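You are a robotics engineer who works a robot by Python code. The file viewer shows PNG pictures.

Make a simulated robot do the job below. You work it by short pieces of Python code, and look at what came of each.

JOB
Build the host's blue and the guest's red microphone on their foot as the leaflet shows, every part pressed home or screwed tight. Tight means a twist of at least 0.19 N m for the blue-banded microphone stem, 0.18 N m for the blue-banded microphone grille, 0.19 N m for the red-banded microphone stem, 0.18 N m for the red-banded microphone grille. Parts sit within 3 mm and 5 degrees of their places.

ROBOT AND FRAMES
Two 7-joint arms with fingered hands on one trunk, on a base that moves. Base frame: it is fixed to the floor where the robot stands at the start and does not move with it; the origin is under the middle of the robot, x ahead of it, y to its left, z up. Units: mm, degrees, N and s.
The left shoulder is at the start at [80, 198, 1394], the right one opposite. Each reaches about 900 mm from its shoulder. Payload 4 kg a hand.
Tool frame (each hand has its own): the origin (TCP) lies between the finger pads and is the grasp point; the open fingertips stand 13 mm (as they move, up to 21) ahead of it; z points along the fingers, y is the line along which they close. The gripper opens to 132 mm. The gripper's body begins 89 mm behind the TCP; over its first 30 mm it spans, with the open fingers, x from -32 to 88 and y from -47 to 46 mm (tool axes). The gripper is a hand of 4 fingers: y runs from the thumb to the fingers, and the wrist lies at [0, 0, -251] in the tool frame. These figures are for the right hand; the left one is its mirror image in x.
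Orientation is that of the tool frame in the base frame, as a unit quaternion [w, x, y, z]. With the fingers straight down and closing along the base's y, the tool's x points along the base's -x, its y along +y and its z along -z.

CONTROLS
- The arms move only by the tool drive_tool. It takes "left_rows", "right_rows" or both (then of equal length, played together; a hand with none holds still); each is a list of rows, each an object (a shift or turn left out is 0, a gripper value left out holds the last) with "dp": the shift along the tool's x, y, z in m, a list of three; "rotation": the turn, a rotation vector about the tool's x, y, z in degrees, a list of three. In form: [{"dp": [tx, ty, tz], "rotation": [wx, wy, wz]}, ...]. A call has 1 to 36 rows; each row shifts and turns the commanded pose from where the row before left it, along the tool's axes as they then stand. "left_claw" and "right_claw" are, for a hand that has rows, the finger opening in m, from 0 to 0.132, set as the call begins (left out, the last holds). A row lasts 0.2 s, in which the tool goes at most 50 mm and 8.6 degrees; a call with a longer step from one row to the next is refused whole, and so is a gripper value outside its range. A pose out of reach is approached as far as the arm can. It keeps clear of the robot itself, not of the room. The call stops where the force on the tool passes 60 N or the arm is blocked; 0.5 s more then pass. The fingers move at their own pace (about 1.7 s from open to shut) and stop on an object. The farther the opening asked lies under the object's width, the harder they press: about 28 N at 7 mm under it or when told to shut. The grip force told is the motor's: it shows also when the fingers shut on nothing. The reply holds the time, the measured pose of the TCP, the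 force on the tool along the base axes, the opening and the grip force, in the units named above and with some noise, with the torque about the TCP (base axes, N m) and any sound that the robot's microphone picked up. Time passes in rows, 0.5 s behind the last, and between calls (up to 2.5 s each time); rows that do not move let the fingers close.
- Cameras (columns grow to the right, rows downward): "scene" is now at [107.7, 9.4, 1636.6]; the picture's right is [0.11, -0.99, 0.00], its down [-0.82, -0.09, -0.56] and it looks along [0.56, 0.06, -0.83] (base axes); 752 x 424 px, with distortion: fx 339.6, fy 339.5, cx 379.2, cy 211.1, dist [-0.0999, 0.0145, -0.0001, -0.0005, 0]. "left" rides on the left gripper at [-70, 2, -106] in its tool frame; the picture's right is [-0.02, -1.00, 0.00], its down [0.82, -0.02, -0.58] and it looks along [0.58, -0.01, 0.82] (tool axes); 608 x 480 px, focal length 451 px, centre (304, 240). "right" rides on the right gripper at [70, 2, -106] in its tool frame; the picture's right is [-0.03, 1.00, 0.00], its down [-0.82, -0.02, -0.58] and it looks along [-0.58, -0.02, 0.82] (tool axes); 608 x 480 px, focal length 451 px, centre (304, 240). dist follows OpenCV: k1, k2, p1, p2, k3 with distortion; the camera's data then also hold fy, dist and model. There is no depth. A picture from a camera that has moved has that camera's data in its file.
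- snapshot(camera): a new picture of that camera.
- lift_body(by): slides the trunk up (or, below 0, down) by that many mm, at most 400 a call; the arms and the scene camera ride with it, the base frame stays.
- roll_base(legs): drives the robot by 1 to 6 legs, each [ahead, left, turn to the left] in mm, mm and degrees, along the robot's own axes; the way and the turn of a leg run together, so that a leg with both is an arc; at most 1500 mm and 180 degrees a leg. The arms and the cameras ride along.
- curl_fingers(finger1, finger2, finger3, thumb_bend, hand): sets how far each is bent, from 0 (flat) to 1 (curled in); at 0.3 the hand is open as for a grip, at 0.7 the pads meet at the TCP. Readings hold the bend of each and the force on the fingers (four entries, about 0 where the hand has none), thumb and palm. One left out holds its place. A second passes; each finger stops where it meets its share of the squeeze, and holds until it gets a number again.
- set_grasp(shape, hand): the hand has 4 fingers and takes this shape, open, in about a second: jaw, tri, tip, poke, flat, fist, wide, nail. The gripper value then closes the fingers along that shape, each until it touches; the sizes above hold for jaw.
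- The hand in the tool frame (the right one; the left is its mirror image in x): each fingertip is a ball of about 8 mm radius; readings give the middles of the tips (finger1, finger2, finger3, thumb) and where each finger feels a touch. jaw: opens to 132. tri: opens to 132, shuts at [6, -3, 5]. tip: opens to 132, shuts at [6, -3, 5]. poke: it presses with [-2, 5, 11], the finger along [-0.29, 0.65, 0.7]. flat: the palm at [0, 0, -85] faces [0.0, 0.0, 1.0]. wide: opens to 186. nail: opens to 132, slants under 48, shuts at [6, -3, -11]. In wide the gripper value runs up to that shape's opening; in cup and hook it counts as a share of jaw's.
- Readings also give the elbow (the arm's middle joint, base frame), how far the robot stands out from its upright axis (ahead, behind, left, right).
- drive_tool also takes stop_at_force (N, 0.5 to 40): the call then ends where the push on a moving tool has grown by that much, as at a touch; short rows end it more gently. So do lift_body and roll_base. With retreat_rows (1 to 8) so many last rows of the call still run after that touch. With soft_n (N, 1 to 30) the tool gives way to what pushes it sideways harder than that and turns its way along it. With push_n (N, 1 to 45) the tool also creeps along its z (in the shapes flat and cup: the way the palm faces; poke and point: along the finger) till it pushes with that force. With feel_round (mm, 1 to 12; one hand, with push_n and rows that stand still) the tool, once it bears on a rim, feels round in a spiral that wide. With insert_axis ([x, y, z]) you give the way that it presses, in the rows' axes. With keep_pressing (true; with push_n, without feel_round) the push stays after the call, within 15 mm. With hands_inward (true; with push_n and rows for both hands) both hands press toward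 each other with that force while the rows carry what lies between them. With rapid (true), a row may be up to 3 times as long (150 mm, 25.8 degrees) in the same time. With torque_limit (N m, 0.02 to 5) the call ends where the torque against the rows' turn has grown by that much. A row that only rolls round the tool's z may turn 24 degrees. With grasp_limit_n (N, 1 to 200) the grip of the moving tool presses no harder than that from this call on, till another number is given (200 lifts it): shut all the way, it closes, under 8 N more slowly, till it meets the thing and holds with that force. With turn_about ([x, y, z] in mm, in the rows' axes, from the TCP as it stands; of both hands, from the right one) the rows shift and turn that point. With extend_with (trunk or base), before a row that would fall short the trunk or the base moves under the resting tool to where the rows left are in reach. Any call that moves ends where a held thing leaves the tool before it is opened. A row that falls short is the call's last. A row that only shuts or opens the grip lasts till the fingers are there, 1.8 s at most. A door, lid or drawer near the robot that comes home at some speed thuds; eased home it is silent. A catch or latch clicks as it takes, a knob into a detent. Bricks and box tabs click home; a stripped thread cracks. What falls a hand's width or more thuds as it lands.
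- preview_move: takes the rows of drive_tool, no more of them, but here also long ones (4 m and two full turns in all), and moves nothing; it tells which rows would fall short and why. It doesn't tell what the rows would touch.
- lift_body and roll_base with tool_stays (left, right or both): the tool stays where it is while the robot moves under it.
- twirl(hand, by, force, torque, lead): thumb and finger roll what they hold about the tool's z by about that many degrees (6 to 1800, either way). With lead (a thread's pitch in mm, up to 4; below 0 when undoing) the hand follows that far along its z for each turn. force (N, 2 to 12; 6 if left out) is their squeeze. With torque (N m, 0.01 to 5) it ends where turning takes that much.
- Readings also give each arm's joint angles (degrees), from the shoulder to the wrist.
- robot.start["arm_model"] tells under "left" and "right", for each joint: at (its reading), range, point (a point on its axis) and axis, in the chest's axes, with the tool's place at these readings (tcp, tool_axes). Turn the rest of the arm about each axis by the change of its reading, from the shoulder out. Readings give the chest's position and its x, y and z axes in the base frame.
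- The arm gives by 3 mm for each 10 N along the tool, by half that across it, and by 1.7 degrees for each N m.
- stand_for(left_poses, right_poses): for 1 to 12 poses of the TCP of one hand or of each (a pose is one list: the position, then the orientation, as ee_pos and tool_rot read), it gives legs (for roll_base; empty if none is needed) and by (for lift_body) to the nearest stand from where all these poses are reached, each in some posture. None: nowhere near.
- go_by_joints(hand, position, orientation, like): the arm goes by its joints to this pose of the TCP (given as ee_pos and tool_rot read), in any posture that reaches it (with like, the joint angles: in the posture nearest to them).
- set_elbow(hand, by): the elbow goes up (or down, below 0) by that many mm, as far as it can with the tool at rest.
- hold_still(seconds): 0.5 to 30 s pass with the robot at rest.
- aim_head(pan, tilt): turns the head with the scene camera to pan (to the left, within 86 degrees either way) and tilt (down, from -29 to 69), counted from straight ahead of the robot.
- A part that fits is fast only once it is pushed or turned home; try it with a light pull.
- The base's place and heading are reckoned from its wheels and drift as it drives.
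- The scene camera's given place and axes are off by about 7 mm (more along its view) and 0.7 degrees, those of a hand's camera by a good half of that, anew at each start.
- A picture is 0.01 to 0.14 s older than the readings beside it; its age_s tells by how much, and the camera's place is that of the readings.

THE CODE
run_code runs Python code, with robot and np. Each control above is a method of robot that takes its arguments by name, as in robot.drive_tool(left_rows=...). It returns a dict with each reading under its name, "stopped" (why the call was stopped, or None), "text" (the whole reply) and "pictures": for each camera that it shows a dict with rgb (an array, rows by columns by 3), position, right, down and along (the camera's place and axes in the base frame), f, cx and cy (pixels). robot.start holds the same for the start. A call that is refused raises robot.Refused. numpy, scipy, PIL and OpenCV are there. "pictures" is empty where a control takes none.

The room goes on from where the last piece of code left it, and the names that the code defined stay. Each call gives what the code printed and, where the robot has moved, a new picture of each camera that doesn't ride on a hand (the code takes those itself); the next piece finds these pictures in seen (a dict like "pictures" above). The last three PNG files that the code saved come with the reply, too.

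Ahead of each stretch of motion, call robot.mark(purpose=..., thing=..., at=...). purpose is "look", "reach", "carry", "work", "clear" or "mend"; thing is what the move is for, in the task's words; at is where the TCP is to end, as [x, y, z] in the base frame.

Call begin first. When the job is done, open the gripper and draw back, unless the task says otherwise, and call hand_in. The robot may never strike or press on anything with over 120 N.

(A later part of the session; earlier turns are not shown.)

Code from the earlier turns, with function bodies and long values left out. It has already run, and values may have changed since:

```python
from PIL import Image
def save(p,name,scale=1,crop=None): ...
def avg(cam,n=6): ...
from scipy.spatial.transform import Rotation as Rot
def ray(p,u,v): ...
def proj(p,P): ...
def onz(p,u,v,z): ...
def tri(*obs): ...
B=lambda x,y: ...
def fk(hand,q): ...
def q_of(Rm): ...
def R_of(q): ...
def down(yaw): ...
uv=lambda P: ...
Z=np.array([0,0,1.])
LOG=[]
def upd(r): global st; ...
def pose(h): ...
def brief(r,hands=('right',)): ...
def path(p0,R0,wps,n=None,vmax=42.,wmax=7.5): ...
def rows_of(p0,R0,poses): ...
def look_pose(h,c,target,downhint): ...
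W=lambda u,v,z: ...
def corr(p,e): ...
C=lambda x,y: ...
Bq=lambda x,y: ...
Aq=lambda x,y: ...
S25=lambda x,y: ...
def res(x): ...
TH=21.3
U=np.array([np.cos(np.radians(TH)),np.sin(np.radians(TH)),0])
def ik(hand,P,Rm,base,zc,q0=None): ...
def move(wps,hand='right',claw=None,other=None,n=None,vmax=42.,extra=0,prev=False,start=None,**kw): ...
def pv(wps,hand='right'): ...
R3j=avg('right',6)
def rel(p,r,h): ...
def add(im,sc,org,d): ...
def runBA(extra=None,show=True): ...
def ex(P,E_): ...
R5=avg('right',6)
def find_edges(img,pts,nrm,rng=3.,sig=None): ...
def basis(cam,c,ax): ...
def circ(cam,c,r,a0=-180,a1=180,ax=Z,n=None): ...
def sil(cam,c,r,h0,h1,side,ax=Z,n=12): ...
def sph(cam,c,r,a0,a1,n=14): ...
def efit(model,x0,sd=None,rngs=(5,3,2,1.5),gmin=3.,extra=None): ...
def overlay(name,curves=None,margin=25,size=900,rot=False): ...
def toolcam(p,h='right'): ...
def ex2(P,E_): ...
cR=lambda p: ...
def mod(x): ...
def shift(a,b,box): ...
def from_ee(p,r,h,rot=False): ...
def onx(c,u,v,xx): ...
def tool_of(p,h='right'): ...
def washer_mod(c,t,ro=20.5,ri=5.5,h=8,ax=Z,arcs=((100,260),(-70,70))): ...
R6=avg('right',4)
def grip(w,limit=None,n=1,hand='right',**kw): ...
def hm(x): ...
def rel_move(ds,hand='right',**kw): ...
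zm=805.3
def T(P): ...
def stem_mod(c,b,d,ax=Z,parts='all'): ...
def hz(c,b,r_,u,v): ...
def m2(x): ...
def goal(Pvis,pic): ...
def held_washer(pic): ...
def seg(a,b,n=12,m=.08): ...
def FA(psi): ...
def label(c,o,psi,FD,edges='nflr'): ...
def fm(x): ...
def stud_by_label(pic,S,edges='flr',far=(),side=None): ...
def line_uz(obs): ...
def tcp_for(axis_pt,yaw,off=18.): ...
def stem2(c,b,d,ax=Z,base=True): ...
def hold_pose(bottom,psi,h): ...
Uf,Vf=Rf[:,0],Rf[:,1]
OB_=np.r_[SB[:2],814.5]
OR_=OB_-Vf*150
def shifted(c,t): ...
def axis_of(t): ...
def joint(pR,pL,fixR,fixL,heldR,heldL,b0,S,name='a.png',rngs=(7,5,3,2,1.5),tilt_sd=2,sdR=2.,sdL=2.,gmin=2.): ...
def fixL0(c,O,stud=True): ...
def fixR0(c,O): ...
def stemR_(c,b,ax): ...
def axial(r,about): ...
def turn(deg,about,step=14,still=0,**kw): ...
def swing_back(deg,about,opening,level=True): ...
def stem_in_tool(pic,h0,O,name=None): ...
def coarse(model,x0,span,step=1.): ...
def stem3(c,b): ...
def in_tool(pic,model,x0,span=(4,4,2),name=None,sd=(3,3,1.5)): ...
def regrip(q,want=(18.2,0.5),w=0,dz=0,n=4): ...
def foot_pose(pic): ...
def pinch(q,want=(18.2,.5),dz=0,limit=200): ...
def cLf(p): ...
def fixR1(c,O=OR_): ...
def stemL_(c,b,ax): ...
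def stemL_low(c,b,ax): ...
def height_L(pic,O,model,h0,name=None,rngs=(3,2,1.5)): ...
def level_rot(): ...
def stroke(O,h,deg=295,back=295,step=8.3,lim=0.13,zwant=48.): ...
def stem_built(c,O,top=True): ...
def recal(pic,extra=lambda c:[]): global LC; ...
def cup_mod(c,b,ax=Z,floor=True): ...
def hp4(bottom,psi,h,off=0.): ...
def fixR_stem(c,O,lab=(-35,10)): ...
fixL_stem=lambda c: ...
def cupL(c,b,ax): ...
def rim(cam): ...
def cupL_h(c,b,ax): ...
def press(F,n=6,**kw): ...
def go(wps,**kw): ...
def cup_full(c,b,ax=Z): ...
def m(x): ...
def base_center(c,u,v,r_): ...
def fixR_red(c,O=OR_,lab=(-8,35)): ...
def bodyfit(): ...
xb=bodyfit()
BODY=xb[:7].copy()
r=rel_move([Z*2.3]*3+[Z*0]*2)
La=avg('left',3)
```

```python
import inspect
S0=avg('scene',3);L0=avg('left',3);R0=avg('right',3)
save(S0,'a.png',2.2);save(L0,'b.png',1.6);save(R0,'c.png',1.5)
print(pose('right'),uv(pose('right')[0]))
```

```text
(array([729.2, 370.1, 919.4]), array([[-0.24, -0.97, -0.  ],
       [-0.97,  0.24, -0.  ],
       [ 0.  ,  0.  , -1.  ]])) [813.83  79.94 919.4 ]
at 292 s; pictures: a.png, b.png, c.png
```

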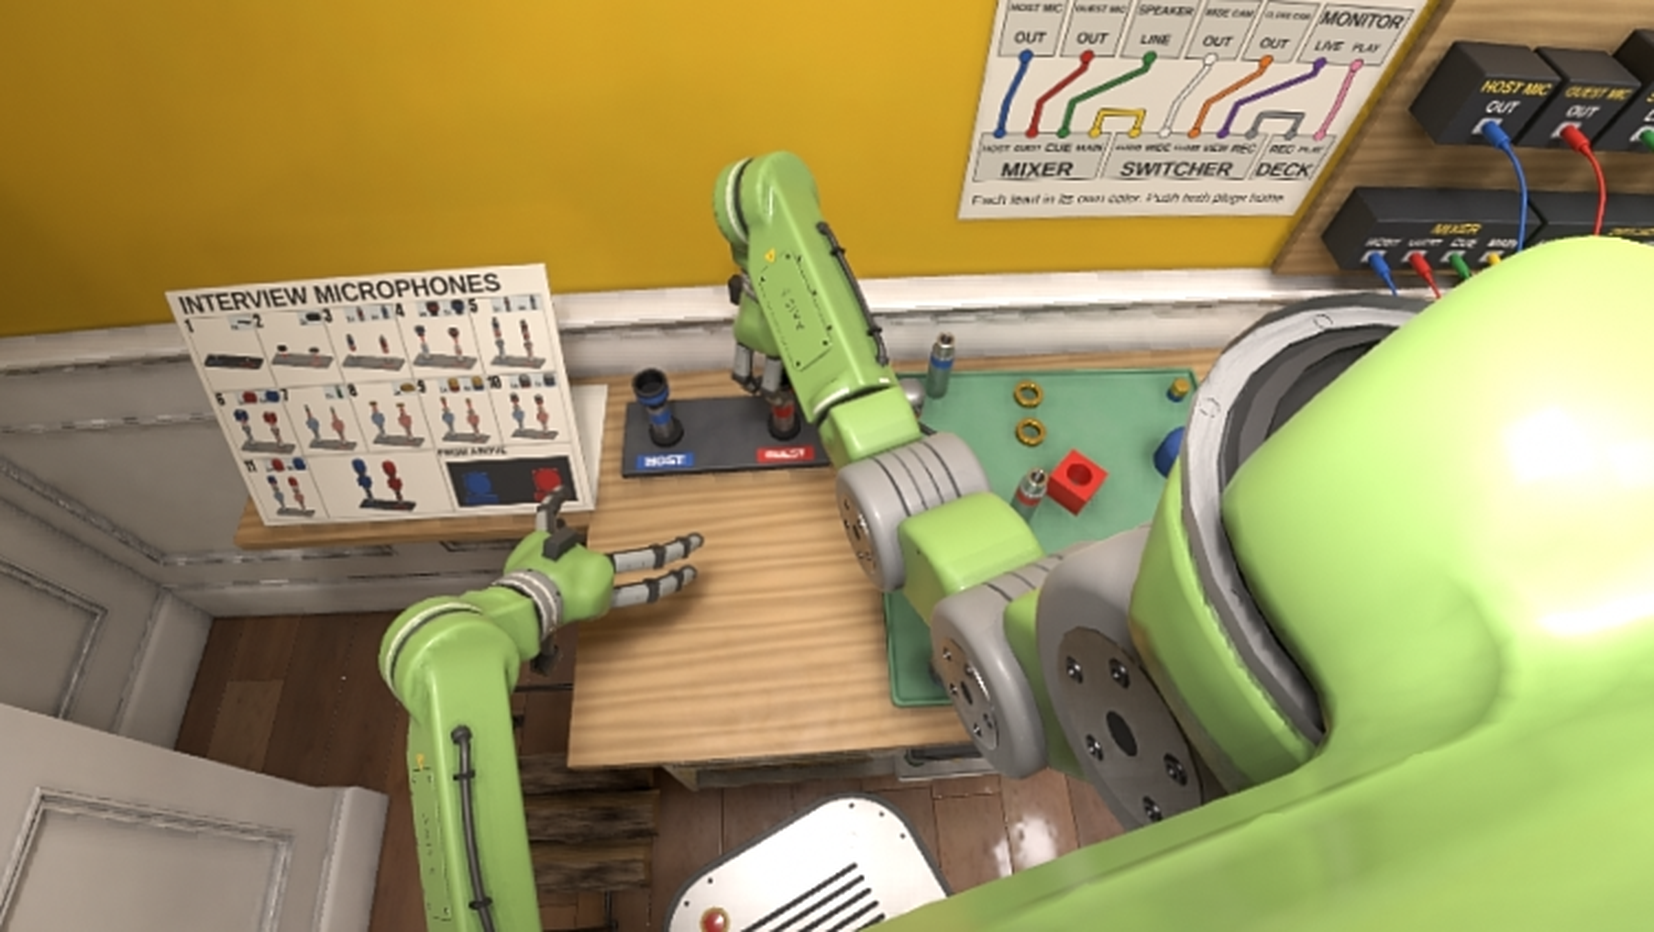

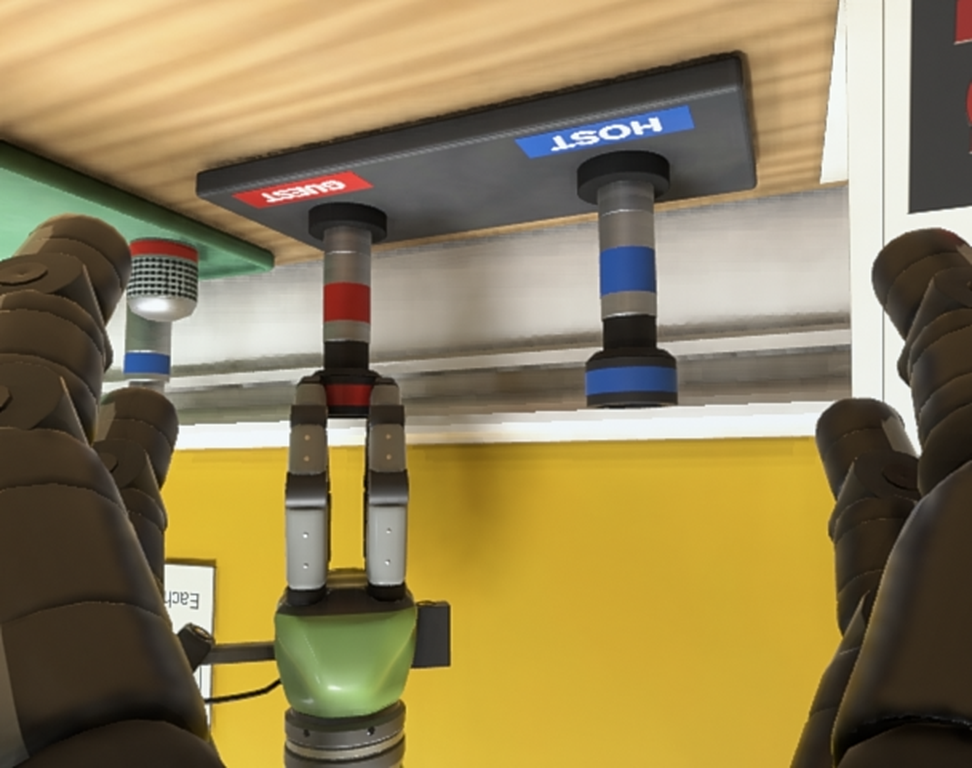

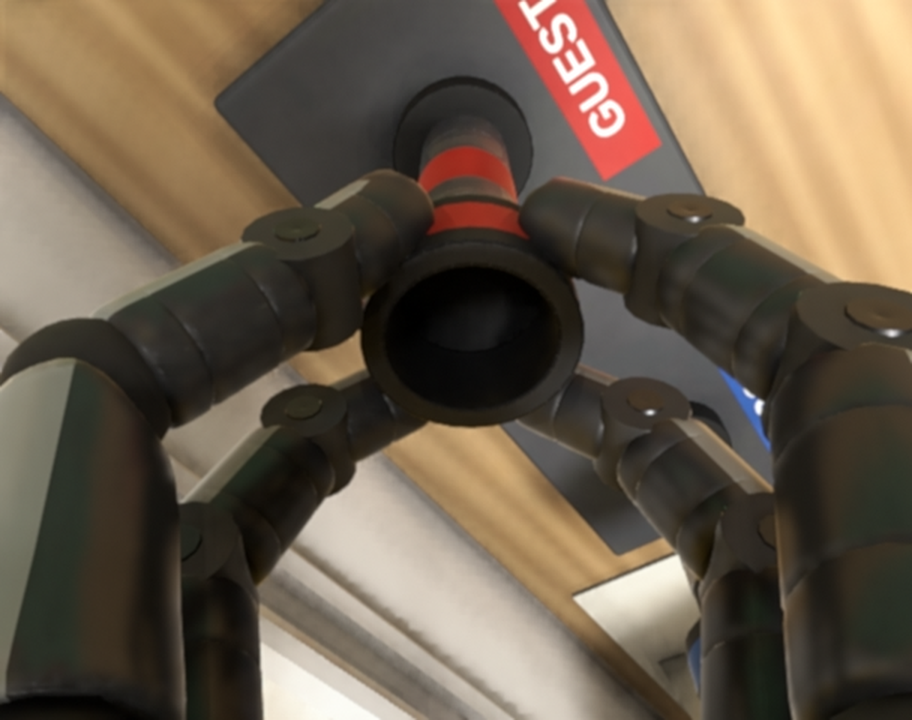

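```python
robot.mark(purpose='work',thing='red cup',at=[729,370,920])
r=rel_move([Z*2.3]*3+[Z*0]*3);print(r.get('right_mean force'))
L1=avg('left',4);height_L(L1,OR_,cupL,69.8)
print([ (l.get('t'),l.get('right_ee_pos'),l.get('right_mean force',l.get('right_ft_force'))) for l in LOG[-8:]])
```

```text
t=293.0 stop=None
 right p=[728.3 373.  925. ] z=[  -0.4   -0.1 -100. ] yaw=76.4 F=[0.2, -0.5, 0.3] T=[-0.03, -0.01, -0.01] w=18.9 g=27.9 q=[7, 18, 28, 59, 130, 134, 3]
  right joints allow a turn about the tool's z of: [170.0, -180.0] | heard: pop
[-0.64, -0.74, -0.39]
height 69.89 side 0.30 tilt 0.81 cam [ 0.43  0.4  -0.3 ] n=115/122 med=0.18 in=0.92
[(279.2, [584.1, 17.6, 840.9], [-0.6, -0.2, -1.5]), (281.1, [583.1, 16.1, 840.6], [0.04, -0.05, 0.16]), (284.9, [729.0, 372.2, 941.7], [0.2, -0.09, -0.45]), (286.6, [728.3, 370.9, 929.7], [-2.0, 1.7, -1.5]), (288.9, [729.1, 370.0, 919.3], [-2.31, -1.15, 11.85]), (290.5, [729.1, 370.0, 919.4], [-0.06, 0.26, 5.56]), (291.5, [729.2, 370.1, 919.4], [-1.35, -1.42, 2.53]), (293.0, [728.3, 373.0, 925.0], [-0.64, -0.74, -0.39])]
at 293 s; pictures: scene
```

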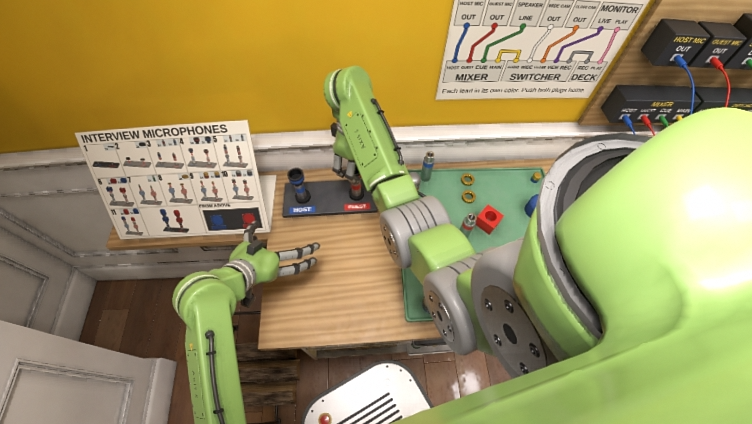

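```python
R1=avg('right',3)
a=Image.fromarray(L0['rgb']).crop((180,170,260,290)).resize((640,960),Image.LANCZOS);b=Image.fromarray(L1['rgb']).crop((180,170,260,290)).resize((640,960),Image.LANCZOS)
o=Image.new('RGB',(1280,960));o.paste(a,(0,0));o.paste(b,(640,0));o.rotate(180).save('a.png')
save(R1,'b.png',1.5)
for l in LOG[-22:]:
    print(l.get('t'),l.get('right_ee_pos'),l.get('right_mean force'),l.get('right_ft_force'),[s for s in l['text'].split('\n') if 'heard' in s])
```

```text
246.6 [730.8, 352.3, 869.6] [1.82, -0.01, 3.03] [0.9, -0.6, 2.7] []
248.5 [729.3, 351.9, 870.4] [2.31, 0.29, 3.19] [3.0, 0.3, 4.5] []
250.0 [729.0, 351.5, 871.2] [0.81, 0.21, 1.26] [0.5, -0.2, -0.2] []
252.3 [729.5, 350.1, 973.2] None [0.1, -0.5, -0.5] []
258.1 [664.0, 139.8, 901.9] [0.87, -0.23, -0.91] [-0.2, -0.6, 0.5] []
259.3 [664.4, 140.8, 840.7] None [-0.4, -1.2, -1.0] []
261.5 [664.2, 140.8, 840.5] [-0.17, -0.13, 0.09] [0.1, -0.3, 0.2] []
265.3 [675.5, 511.9, 940.3] [0.08, 0.13, 0.01] [0.2, -0.4, -0.5] []
267.4 [674.6, 510.8, 920.4] None [-1.5, 1.0, 4.3] []
268.8 [675.3, 511.5, 919.3] [-3.63, -3.94, 16.0] [-5.0, -5.9, 19.5] ['heard: snap']
270.1 [675.3, 511.5, 919.3] [-2.4, -2.46, 10.19] [-2.0, -2.4, 9.9] []
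271.4 [675.2, 511.3, 919.6] [-0.17, 4.49, -5.93] [-0.3, 5.0, -5.0] []
273.2 [675.0, 508.8, 920.3] [0.23, 2.51, -0.75] [-0.1, -0.6, -0.2] []
278.1 [585.4, 15.8, 899.8] [0.13, -0.11, -0.18] [-0.7, 0.4, 0.4] []
279.2 [584.1, 17.6, 840.9] None [-0.6, -0.2, -1.5] []
281.1 [583.1, 16.1, 840.6] [0.04, -0.05, 0.16] [0.0, 0.1, 0.5] []
284.9 [729.0, 372.2, 941.7] [0.2, -0.09, -0.45] [0.2, 0.2, 0.4] []
286.6 [728.3, 370.9, 929.7] None [-2.0, 1.7, -1.5] []
288.9 [729.1, 370.0, 919.3] [-2.31, -1.15, 11.85] [-0.6, -0.4, 18.0] ['heard: snap']
290.5 [729.1, 370.0, 919.4] [-0.06, 0.26, 5.56] [0.2, 0.8, 10.5] []
291.5 [729.2, 370.1, 919.4] [-1.35, -1.42, 2.53] [-0.7, -2.4, 2.2] []
293.0 [728.3, 373.0, 925.0] [-0.64, -0.74, -0.39] [0.2, -0.5, 0.3] ['heard: pop']
at 293 s; pictures: a.png, b.png
```

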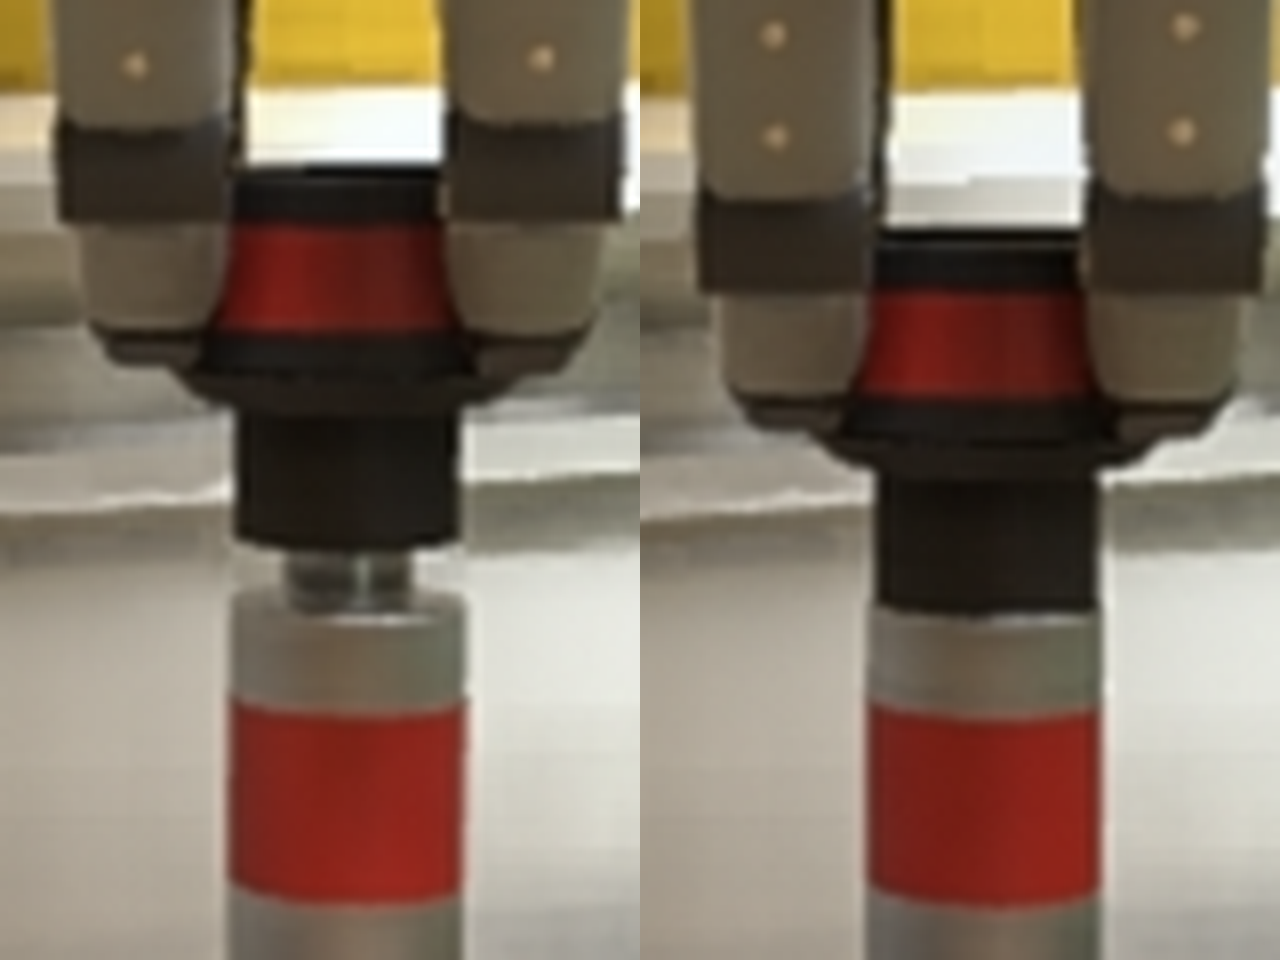

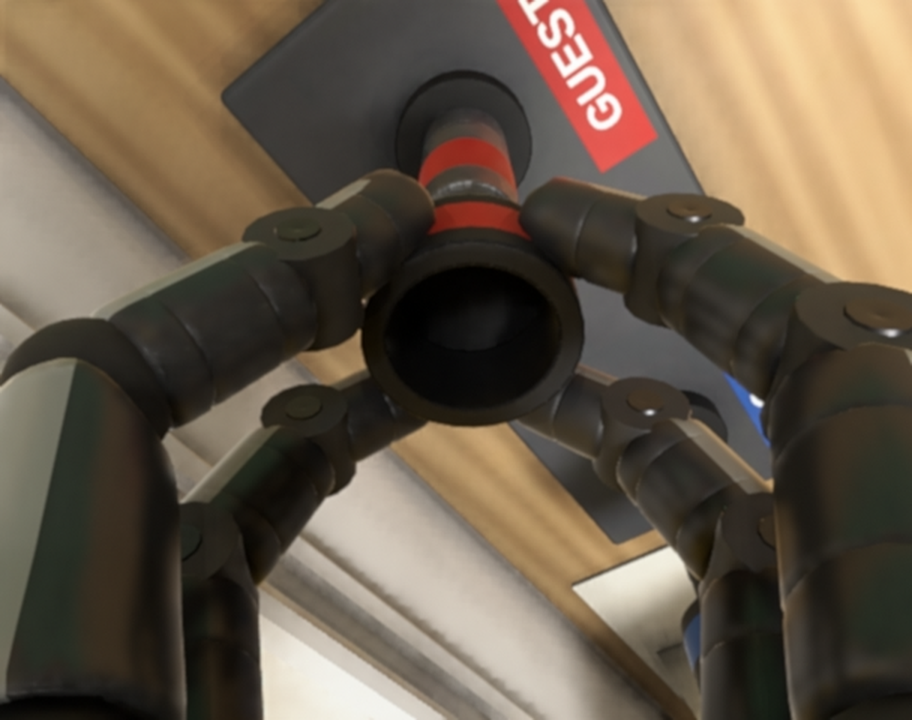

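```python
robot.mark(purpose='mend',thing='red cup',at=[729,370,919])
r=press(19,n=7,soft_n=2)
L1=avg('left',4);height_L(L1,OR_,cupL,69.8)
a=Image.fromarray(L0['rgb']).crop((180,170,260,290)).resize((640,960),Image.LANCZOS);b=Image.fromarray(L1['rgb']).crop((180,170,260,290)).resize((640,960),Image.LANCZOS)
o=Image.new('RGB',(1280,960));o.paste(a,(0,0));o.paste(b,(640,0));o.rotate(180).save('a.png')
```

```text
t=294.8 stop=None
 right p=[728.3 371.6 918.1] z=[  -0.6    0.1 -100. ] yaw=76.4 F=[-0.5, -3.1, 17.9] T=[0.03, 0.11, 0.04] w=19.0 g=27.9 q=[7, 19, 26, 58, 132, 132, 4]
  right joints allow a turn about the tool's z of: [170.0, -180.0] | heard: snap
  mean [-1.42, -2.96, 13.34]
height 69.79 side 0.40 tilt 0.76 cam [-0.71  0.1   0.45] n=117/122 med=0.15 in=0.99
at 295 s; pictures: scene, a.png
```

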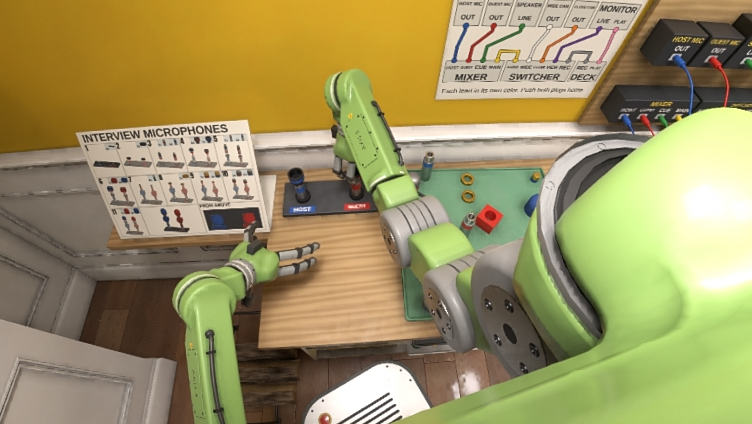

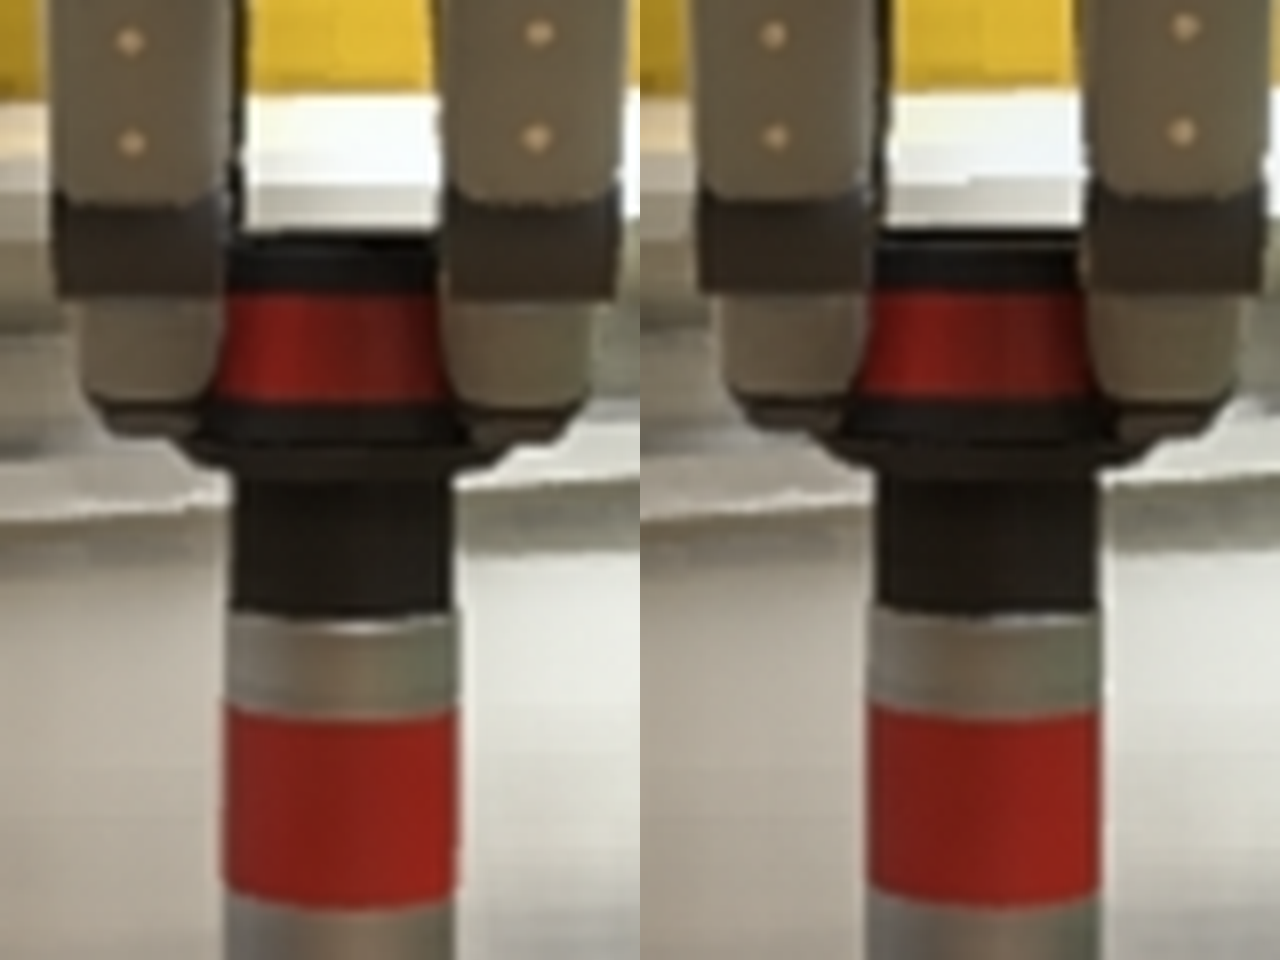

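```python
def body_mod(c,b,ax=Z,bottom=True,top=True):
    ro,rn,rb,H,hs,b0,b1=BODY
    o=[(c,circ(c,b+ax*b0,ro,-55,55,ax=ax)),(c,circ(c,b+ax*b1,ro,-55,55,ax=ax))]+[(c,sil(c,b,ro,5,60,s,ax=ax)) for s in(1,-1)]
    if top: o+=[(c,circ(c,b+ax*H,rb,-180,180,ax=ax,n=24)),(c,circ(c,b+ax*H,rn,100,260,ax=ax))]
    if bottom: o+=[(c,circ(c,b,ro,-60,60,ax=ax))]
    return o
print(BODY)
robot.mark(purpose='clear',thing='red cup',at=[729,371,965])
r=rel_move([Z*3]*3+[Z*1]*2,claw=41)
p0,R0_=pose('right')
bB=W(865.5,-124.5,zm)
robot.mark(purpose='reach',thing='blue body',at=list(bB+Z*135))
go([(p0+Z*25,R0_),(p0+Z*52,R0_),(W(845,-50,978),down(TH+15)),(W(862,-122,962),down(TH)),(bB+Z*133,down(TH))],extra=2)
R1=avg('right',4);save(R1,'b.png',1.5)
q,x=in_tool(R1,body_mod,bB,span=(6,6,2),name='a.png')
```

```text
[ 14.94  11.42   7.21 102.58  82.48  63.74  77.32]
t=296.4 stop=None
 right p=[726.6 370.2 919.5] z=[  -1.2   -0.7 -100. ] yaw=76.2 F=[-0.5, 0.1, -0.1] T=[0.02, 0.01, 0.02] w=42.8 g=0.0 q=[7, 18, 28, 59, 131, 133, 4]
  right joints allow a turn about the tool's z of: [170.0, -180.0]
t=299.9 stop=None
 right p=[853.2 198.1 938.3] z=[   0.     0.8 -100. ] yaw=21.7 F=[0.8, -0.3, -1.1] T=[-0.03, 0.02, 0.03] w=42.6 g=0.0 q=[31, 29, 18, 58, 131, 133, 35]
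  right joints allow a turn about the tool's z of: [140.0, -220.0]
seen at [852.43 198.83 807.28] in tool [  2.75   2.16 130.95] n=115/117 med=0.31 in=0.66
at 300 s; pictures: scene, b.png, a.png
```

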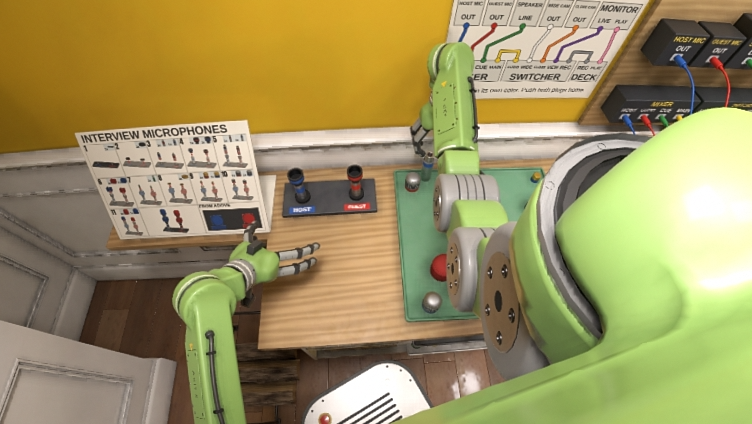

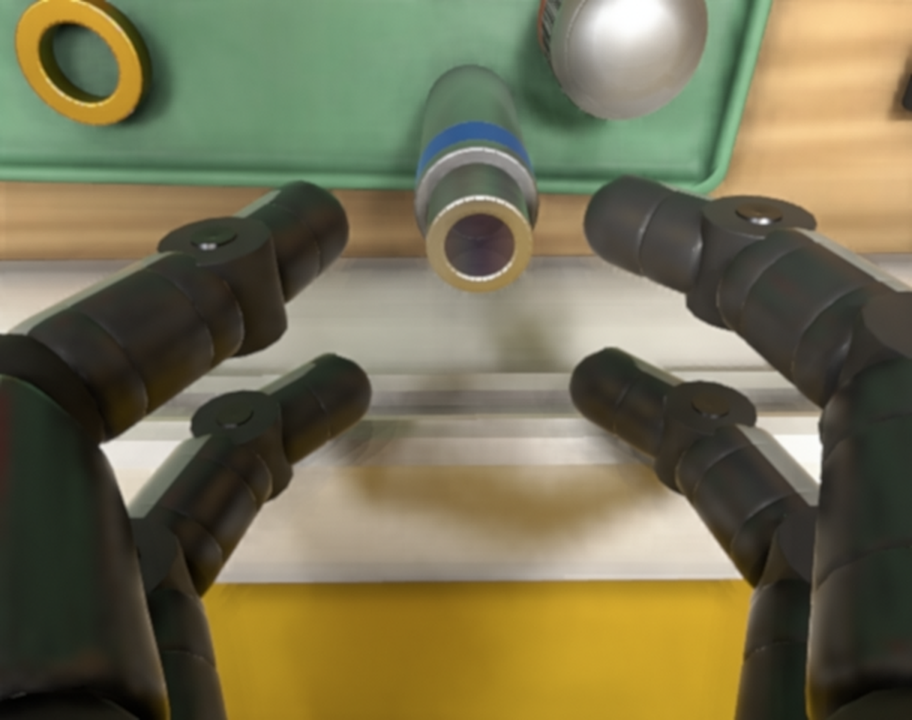

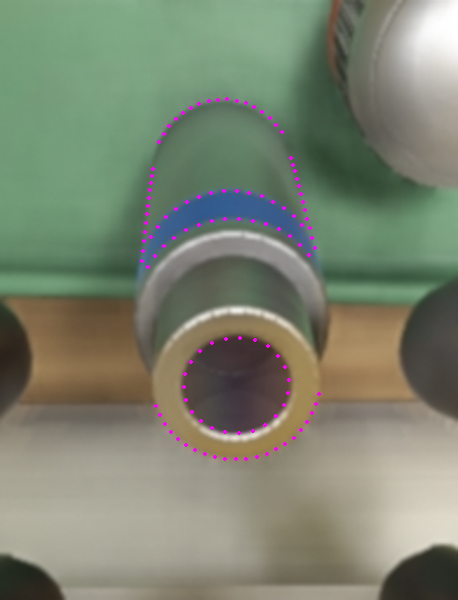

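```python
tp,tR=tool_of(R1)
tgt=goal(x+Z*75,R1);print(tgt,pose('right')[0],tp)
robot.mark(purpose='reach',thing='blue body',at=list(tgt))
go([(tgt+Z*35,down(TH)),(tgt,down(TH))],vmax=22,extra=2)
R1=avg('right',4);save(R1,'b.png',1.5)
q,x=in_tool(R1,body_mod,x,span=(3,3,2),name='a.png')
tp,tR=tool_of(R1);print('at ball height in tool',tR.T@(x+Z*70-tp))
```

```text
[850.06 199.75 882.35] [853.2 198.1 938.3] [855.57 197.18 938.23]
t=301.2 stop=None
 right p=[849.6 200.1 882.3] z=[   0.3   -0.4 -100. ] yaw=21.1 F=[-0.1, -0.2, 0.1] T=[0.02, 0.0, 0.02] w=42.6 g=0.0 q=[30, 31, 11, 56, 139, 120, 44]
  right joints allow a turn about the tool's z of: [120.0, -220.0]
seen at [852.04 199.08 806.6 ] in tool [-0.1  -0.18 74.89] n=109/117 med=0.27 in=0.76
at ball height in tool [-0.08 -0.35  4.89]
at 301 s; pictures: scene, b.png, a.png
```

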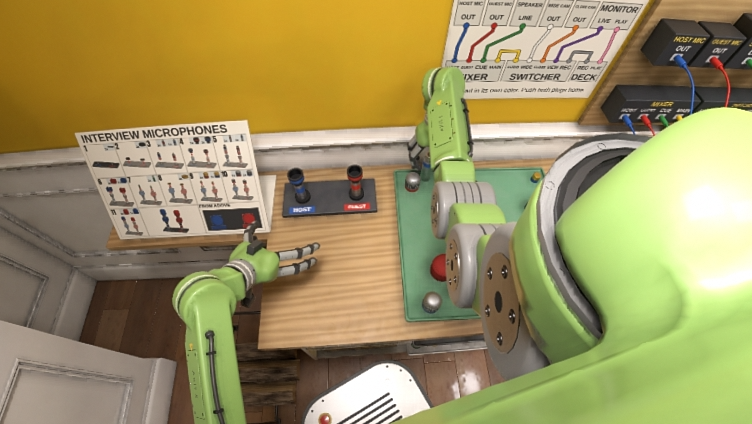

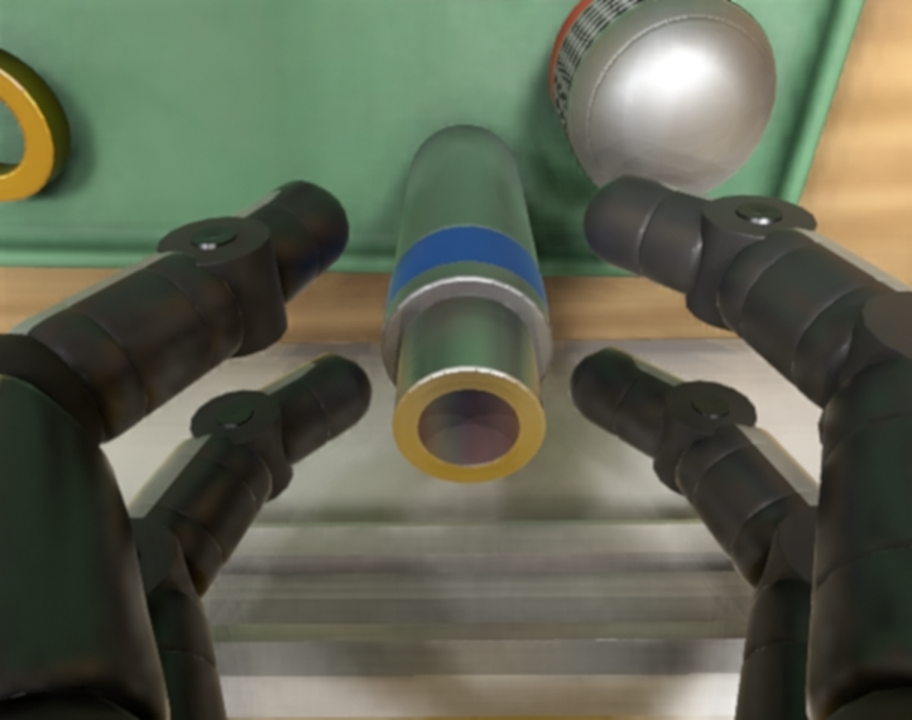

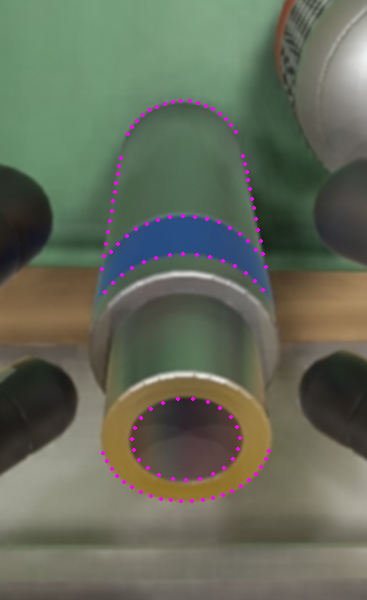

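```python
r=pinch(q,want=(-.3,.3),limit=16)
R2=avg('right',4);save(R2,'b.png',1.5)
def held_fit(pic,model,q0,name=None,sd=(2,2,2,2,2),rngs=(4,3,2,1.5)):
    """pose of a held part in the tool frame"""
    c=cR(pic);tp,tR=tool_of(pic)
    def ax_(x):
        a=tR@np.array([np.tan(np.radians(x[3])),np.tan(np.radians(x[4])),-1.]);return a/np.linalg.norm(a)
    x=efit(lambda x:model(c,tp+tR@x[:3],ax_(x)),np.r_[q0,0,0],sd=sd,rngs=rngs,gmin=2);print('held: bottom in tool',x[:3],'lean of top to tool x,y',x[3:],efit.q)
    if name: overlay(name,size=600,margin=60)
    return x
xh=held_fit(R2,body_mod,q,'a.png')
```

```text
t=304.0 stop=None
 right p=[851.4 198.5 880.4] z=[   0.3   -0.4 -100. ] yaw=21.1 F=[-0.3, -0.1, 0.0] T=[-0.02, 0.01, -0.02] w=4.8 g=11.4 q=[30, 31, 11, 56, 139, 120, 44]
  right joints allow a turn about the tool's z of: [130.0, -220.0]
  ff [13.7, 0.1, 20.4, 0.1, 9.1, 0.0] [[17.9, 7.6, 3.8], [-18.7, 4.8, 4.0], [-18.2, -6.7, 3.6], [19.8, -7.8, 3.4]]
held: bottom in tool [ 1.19 -1.3  72.74] lean of top to tool x,y [-0.59  0.42] n=69/117 med=0.47 in=0.62
at 304 s; pictures: scene, b.png, a.png
```

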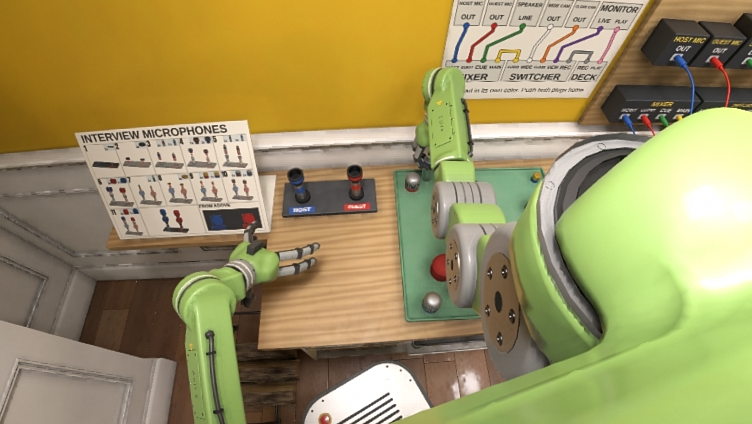

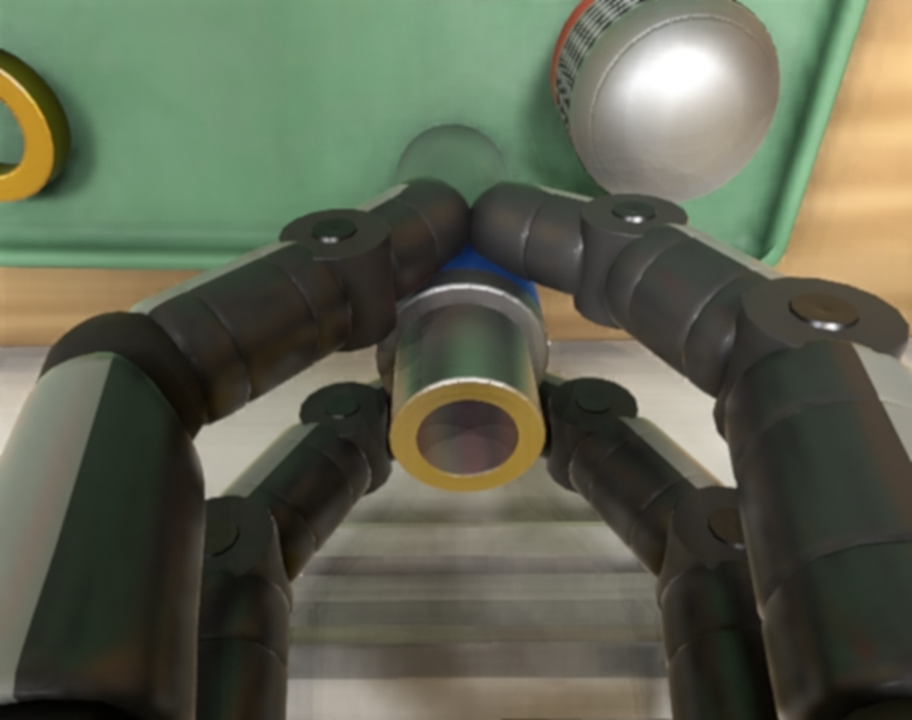

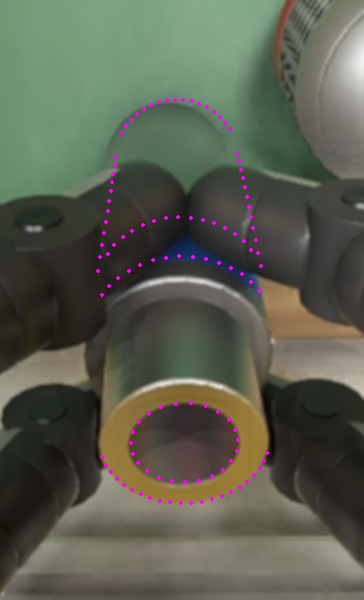

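```python
def body_held(c,b,ax=Z):
    ro,rn,rb,H,hs,b0,b1=BODY
    return [(c,circ(c,b+ax*H,rb,-180,180,ax=ax,n=24)),(c,circ(c,b+ax*H,rn,95,265,ax=ax)),(c,circ(c,b,ro,-80,80,ax=ax)),(c,circ(c,b+ax*b1,ro,-20,35,ax=ax))]+[(c,sil(c,b,rn,86,100,s,ax=ax,n=6)) for s in(1,-1)]
x1=held_fit(R1,body_held,q)
xh=held_fit(R2,body_held,[1,-3,73.5],'a.png',sd=(3,3,3,3,3),rngs=(6,4,3,2,1.5))
a=Image.fromarray(R1['rgb']).crop((220,60,400,340)).resize((630,980),Image.LANCZOS);b=Image.fromarray(R2['rgb']).crop((220,60,400,340)).resize((630,980),Image.LANCZOS)
o=Image.new('RGB',(1260,980));o.paste(a,(0,0));o.paste(b,(630,0));o.save('b.png')
L1=avg('left',3);Image.fromarray(L1['rgb']).crop((40,130,160,300)).resize((720,1020),Image.LANCZOS).rotate(180).save('c.png')
print(r['text'])
```

```text
held: bottom in tool [-0.26 -0.43 74.63] lean of top to tool x,y [0.25 0.08] n=85/89 med=0.22 in=0.75
held: bottom in tool [-0.02 -3.72 74.72] lean of top to tool x,y [0.78 0.22] n=56/89 med=0.35 in=0.61
t: 304.0
left_ee_pos: [488.5, 457.0, 931.2]
left_tool_rot: [0.001, 0.91, -0.031, 0.413]
left_ft_force: [0.3, 0.2, 0.2]
left_mean force: [0.04, 0.07, -0.13]
left_wrist_torque: [-0.02, 0.01, 0.0]
left_width: 131.9
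left_grasp_force: 0.0
left_shape: jaw
left_bend: [0.3, 0.3, 0.3, 0.3]
left_finger forces: [0.1, 0.0, 0.0, 0.0, 0.0, 0.1]
left_fingertips: [[-18.1, 72.9, 4.7], [17.8, 73.4, 4.5], [17.6, -74.6, 5.1], [-18.0, -74.5, 5.2]]
left_joint angles: [-16.9, -16.6, 13.0, 109.6, 47.1, -75.5, -104.6]
left_elbow: [33.2, 315.8, 1049.5]
right_ee_pos: [851.4, 198.5, 880.4]
right_tool_rot: [0.001, -0.183, 0.983, -0.002]
right_ft_force: [-0.3, -0.1, 0.0]
right_mean force: [0.12, -0.15, 0.14]
right_wrist_torque: [-0.02, 0.01, -0.02]
right_width: 4.8
right_grasp_force: 11.4
right_shape: jaw
right_bend: [0.71, 0.71, 0.71, 0.68]
right_finger forces: [13.7, 0.1, 20.4, 0.1, 9.1, 0.0]
right_fingertips: [[17.9, 7.6, 3.8], [-18.7, 4.8, 4.0], [-18.2, -6.7, 3.6], [19.8, -7.8, 3.4]]
right_touch: [[13.5, 5.1, 6.0], -, [-15.4, -3.5, 4.7], [15.5, -6.1, 2.1]]
right_joint angles: [30.2, 30.7, 10.6, 55.8, 139.2, 119.6, 44.2]
right_elbow: [551.1, 114.7, 1134.0]
right joints allow a turn about the tool's z of: [130.0, -220.0]
trunk travel left (down, up): [-788.0, 52.0]
robot x, y, heading: [138.7, 134.1, 46.2]
stands out: [598.0, 275.0, 281.0, 524.0]
chest position: [142.2, 133.7, 1379.1]
chest axes: [[0.692, 0.7218, -0.0021], [-0.7218, 0.6921, 0.0011], [0.0022, 0.0007, 1.0]]
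head pan, tilt: [-29.9, 60.0]
at 304 s; pictures: a.png, b.png, c.png
```

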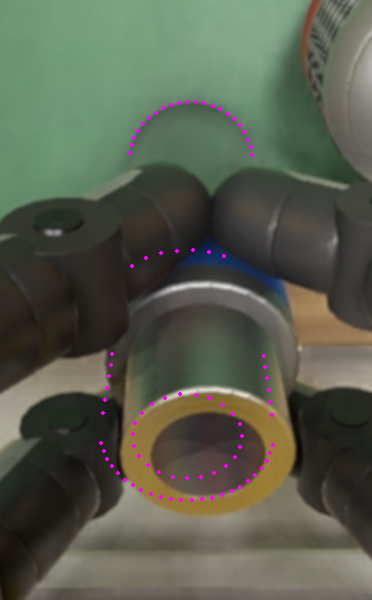

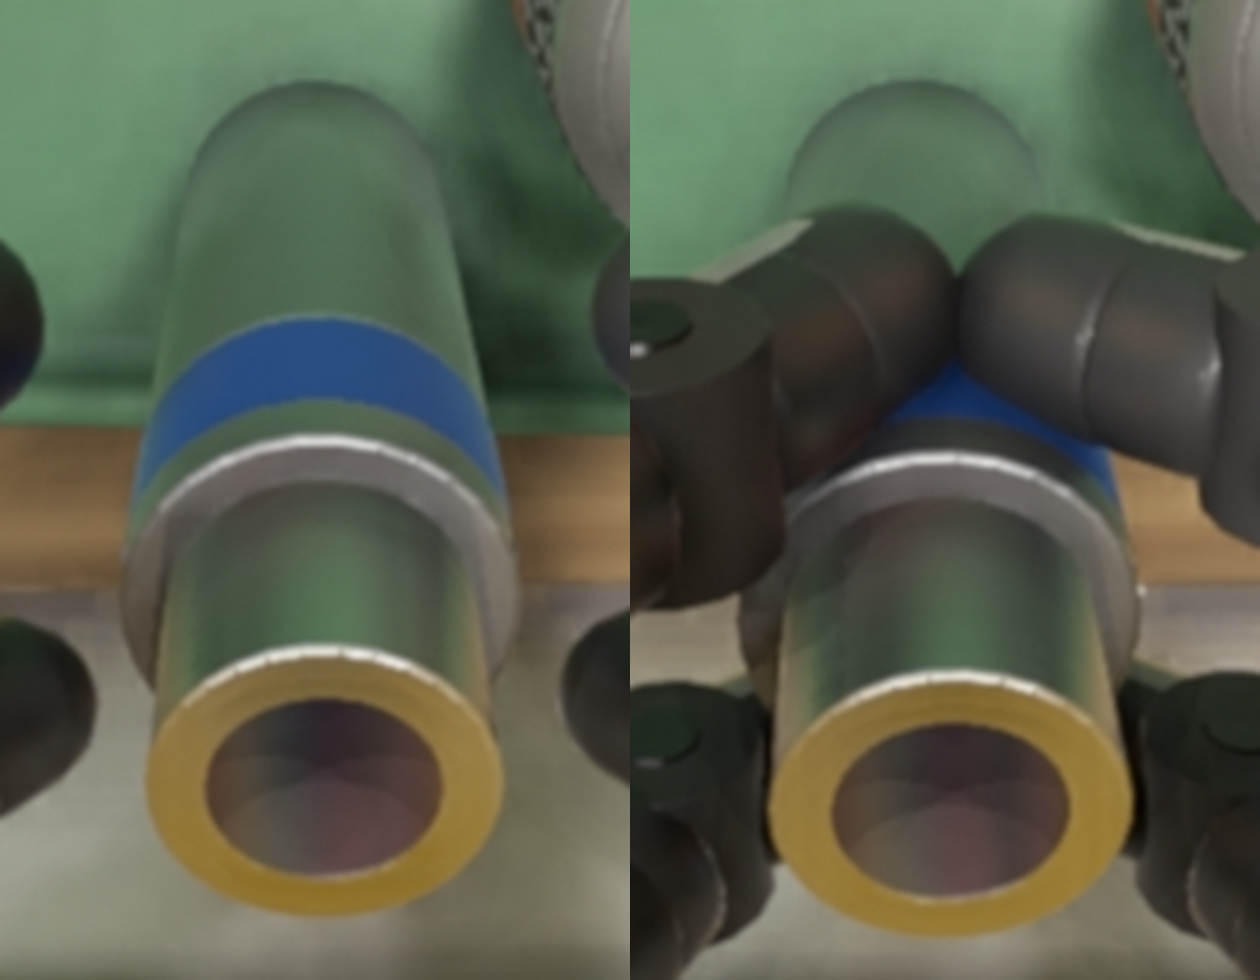

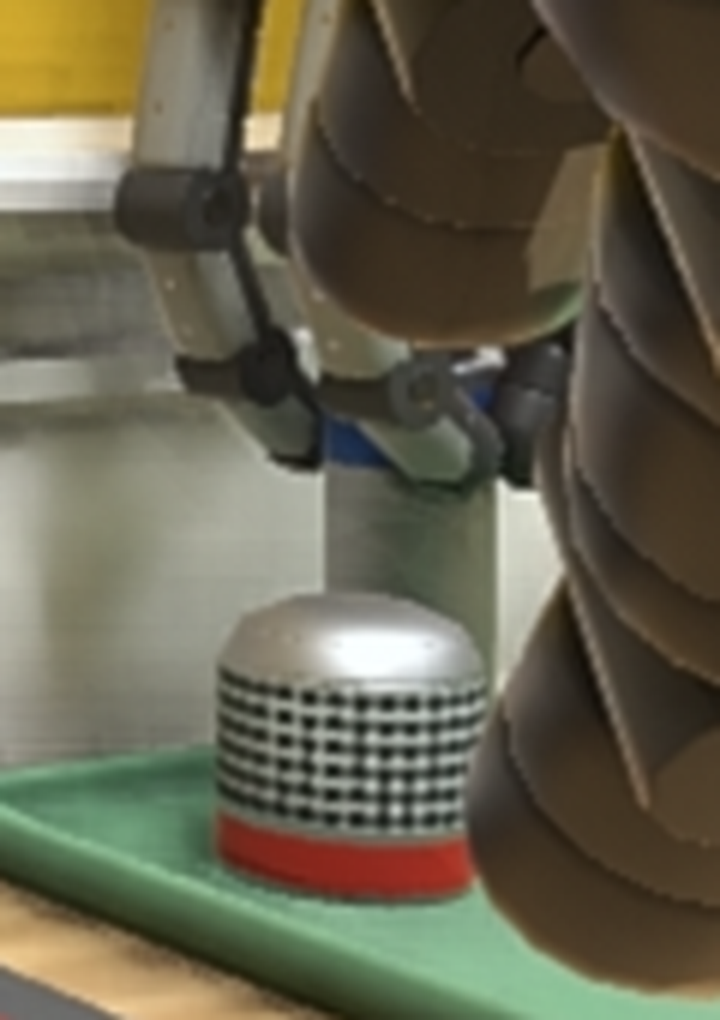

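```python
def held_fit(pic,model,q0,name=None,sd=(2,2,2,2,2),rngs=(4,3,2,1.5)):
    c=cR(pic);tp,tR=tool_of(pic)
    def ax_(x):
        a=tR@np.array([np.tan(np.radians(x[3])),np.tan(np.radians(x[4])),-1.]);return a/np.linalg.norm(a)
    x=efit(lambda x:model(c,tp+tR@x[:3],ax_(x)),np.r_[q0,0,0][:5],sd=sd,rngs=rngs,gmin=2);print('held: bottom in tool',x[:3],'lean of top to tool x,y',x[3:],efit.q)
    if name: overlay(name,size=600,margin=60)
    return x
xh=held_fit(R2,body_held,[0,-3.7,74,-.6,2.2],'a.png',sd=(3,3,3,3,3),rngs=(4,3,2,1.5))
```

```text
held: bottom in tool [ 0.58 -3.76 72.75] lean of top to tool x,y [-0.28  1.78] n=84/89 med=0.18 in=0.77
at 304 s; pictures: a.png
```

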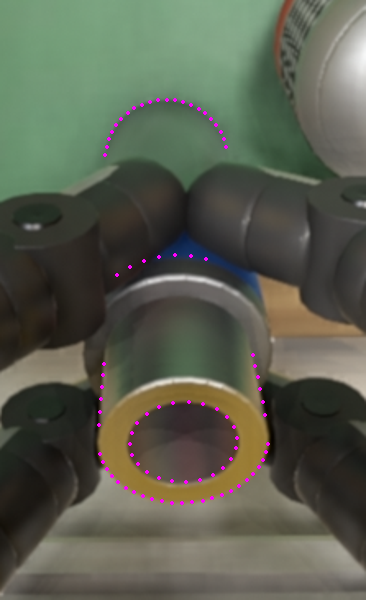

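```python
def carry_pose(B,psi,xh):
    a=np.array([np.tan(np.radians(xh[3])),np.tan(np.radians(xh[4])),-1.]);a/=np.linalg.norm(a)
    w=np.cross(a,[0,0,-1.]);Rc=Rot.from_rotvec(w).as_matrix();Rm=down(TH+psi)@Rc
    return np.array(B,float)-Rm@np.array(xh[:3]),Rm
HC=108.3
p0,R0_=pose('right')
end=carry_pose(OB_+Z*(HC+10),100,xh)
robot.mark(purpose='carry',thing='blue body',at=list(end[0]))
wps=[(p0+Z*20,R0_),(p0+Z*70-U*3,R0_),carry_pose(W(845,-80,935),10,xh),carry_pose(W(812,70,958),55,xh),carry_pose(OB_+Z*(HC+30)-Vf*20,95,xh),end]
go(wps,extra=3)
R1=avg('right',5);L1=avg('left',5);save(R1,'b.png',1.5);Image.fromarray(L1['rgb']).rotate(180).resize((1216,960),Image.LANCZOS).save('a.png')
```

```text
t=308.7 stop=None
 right p=[ 673.4  511.2 1007.9] z=[ -3.2  -1.6 -99.9] yaw=121.2 F=[-0.5, -0.4, -1.1] T=[0.0, -0.01, 0.0] w=4.0 g=15.8 q=[-7, 35, 39, 28, 134, 131, -25]
  right joints allow a turn about the tool's z of: [210.0, -150.0]
at 309 s; pictures: scene, b.png, a.png
```

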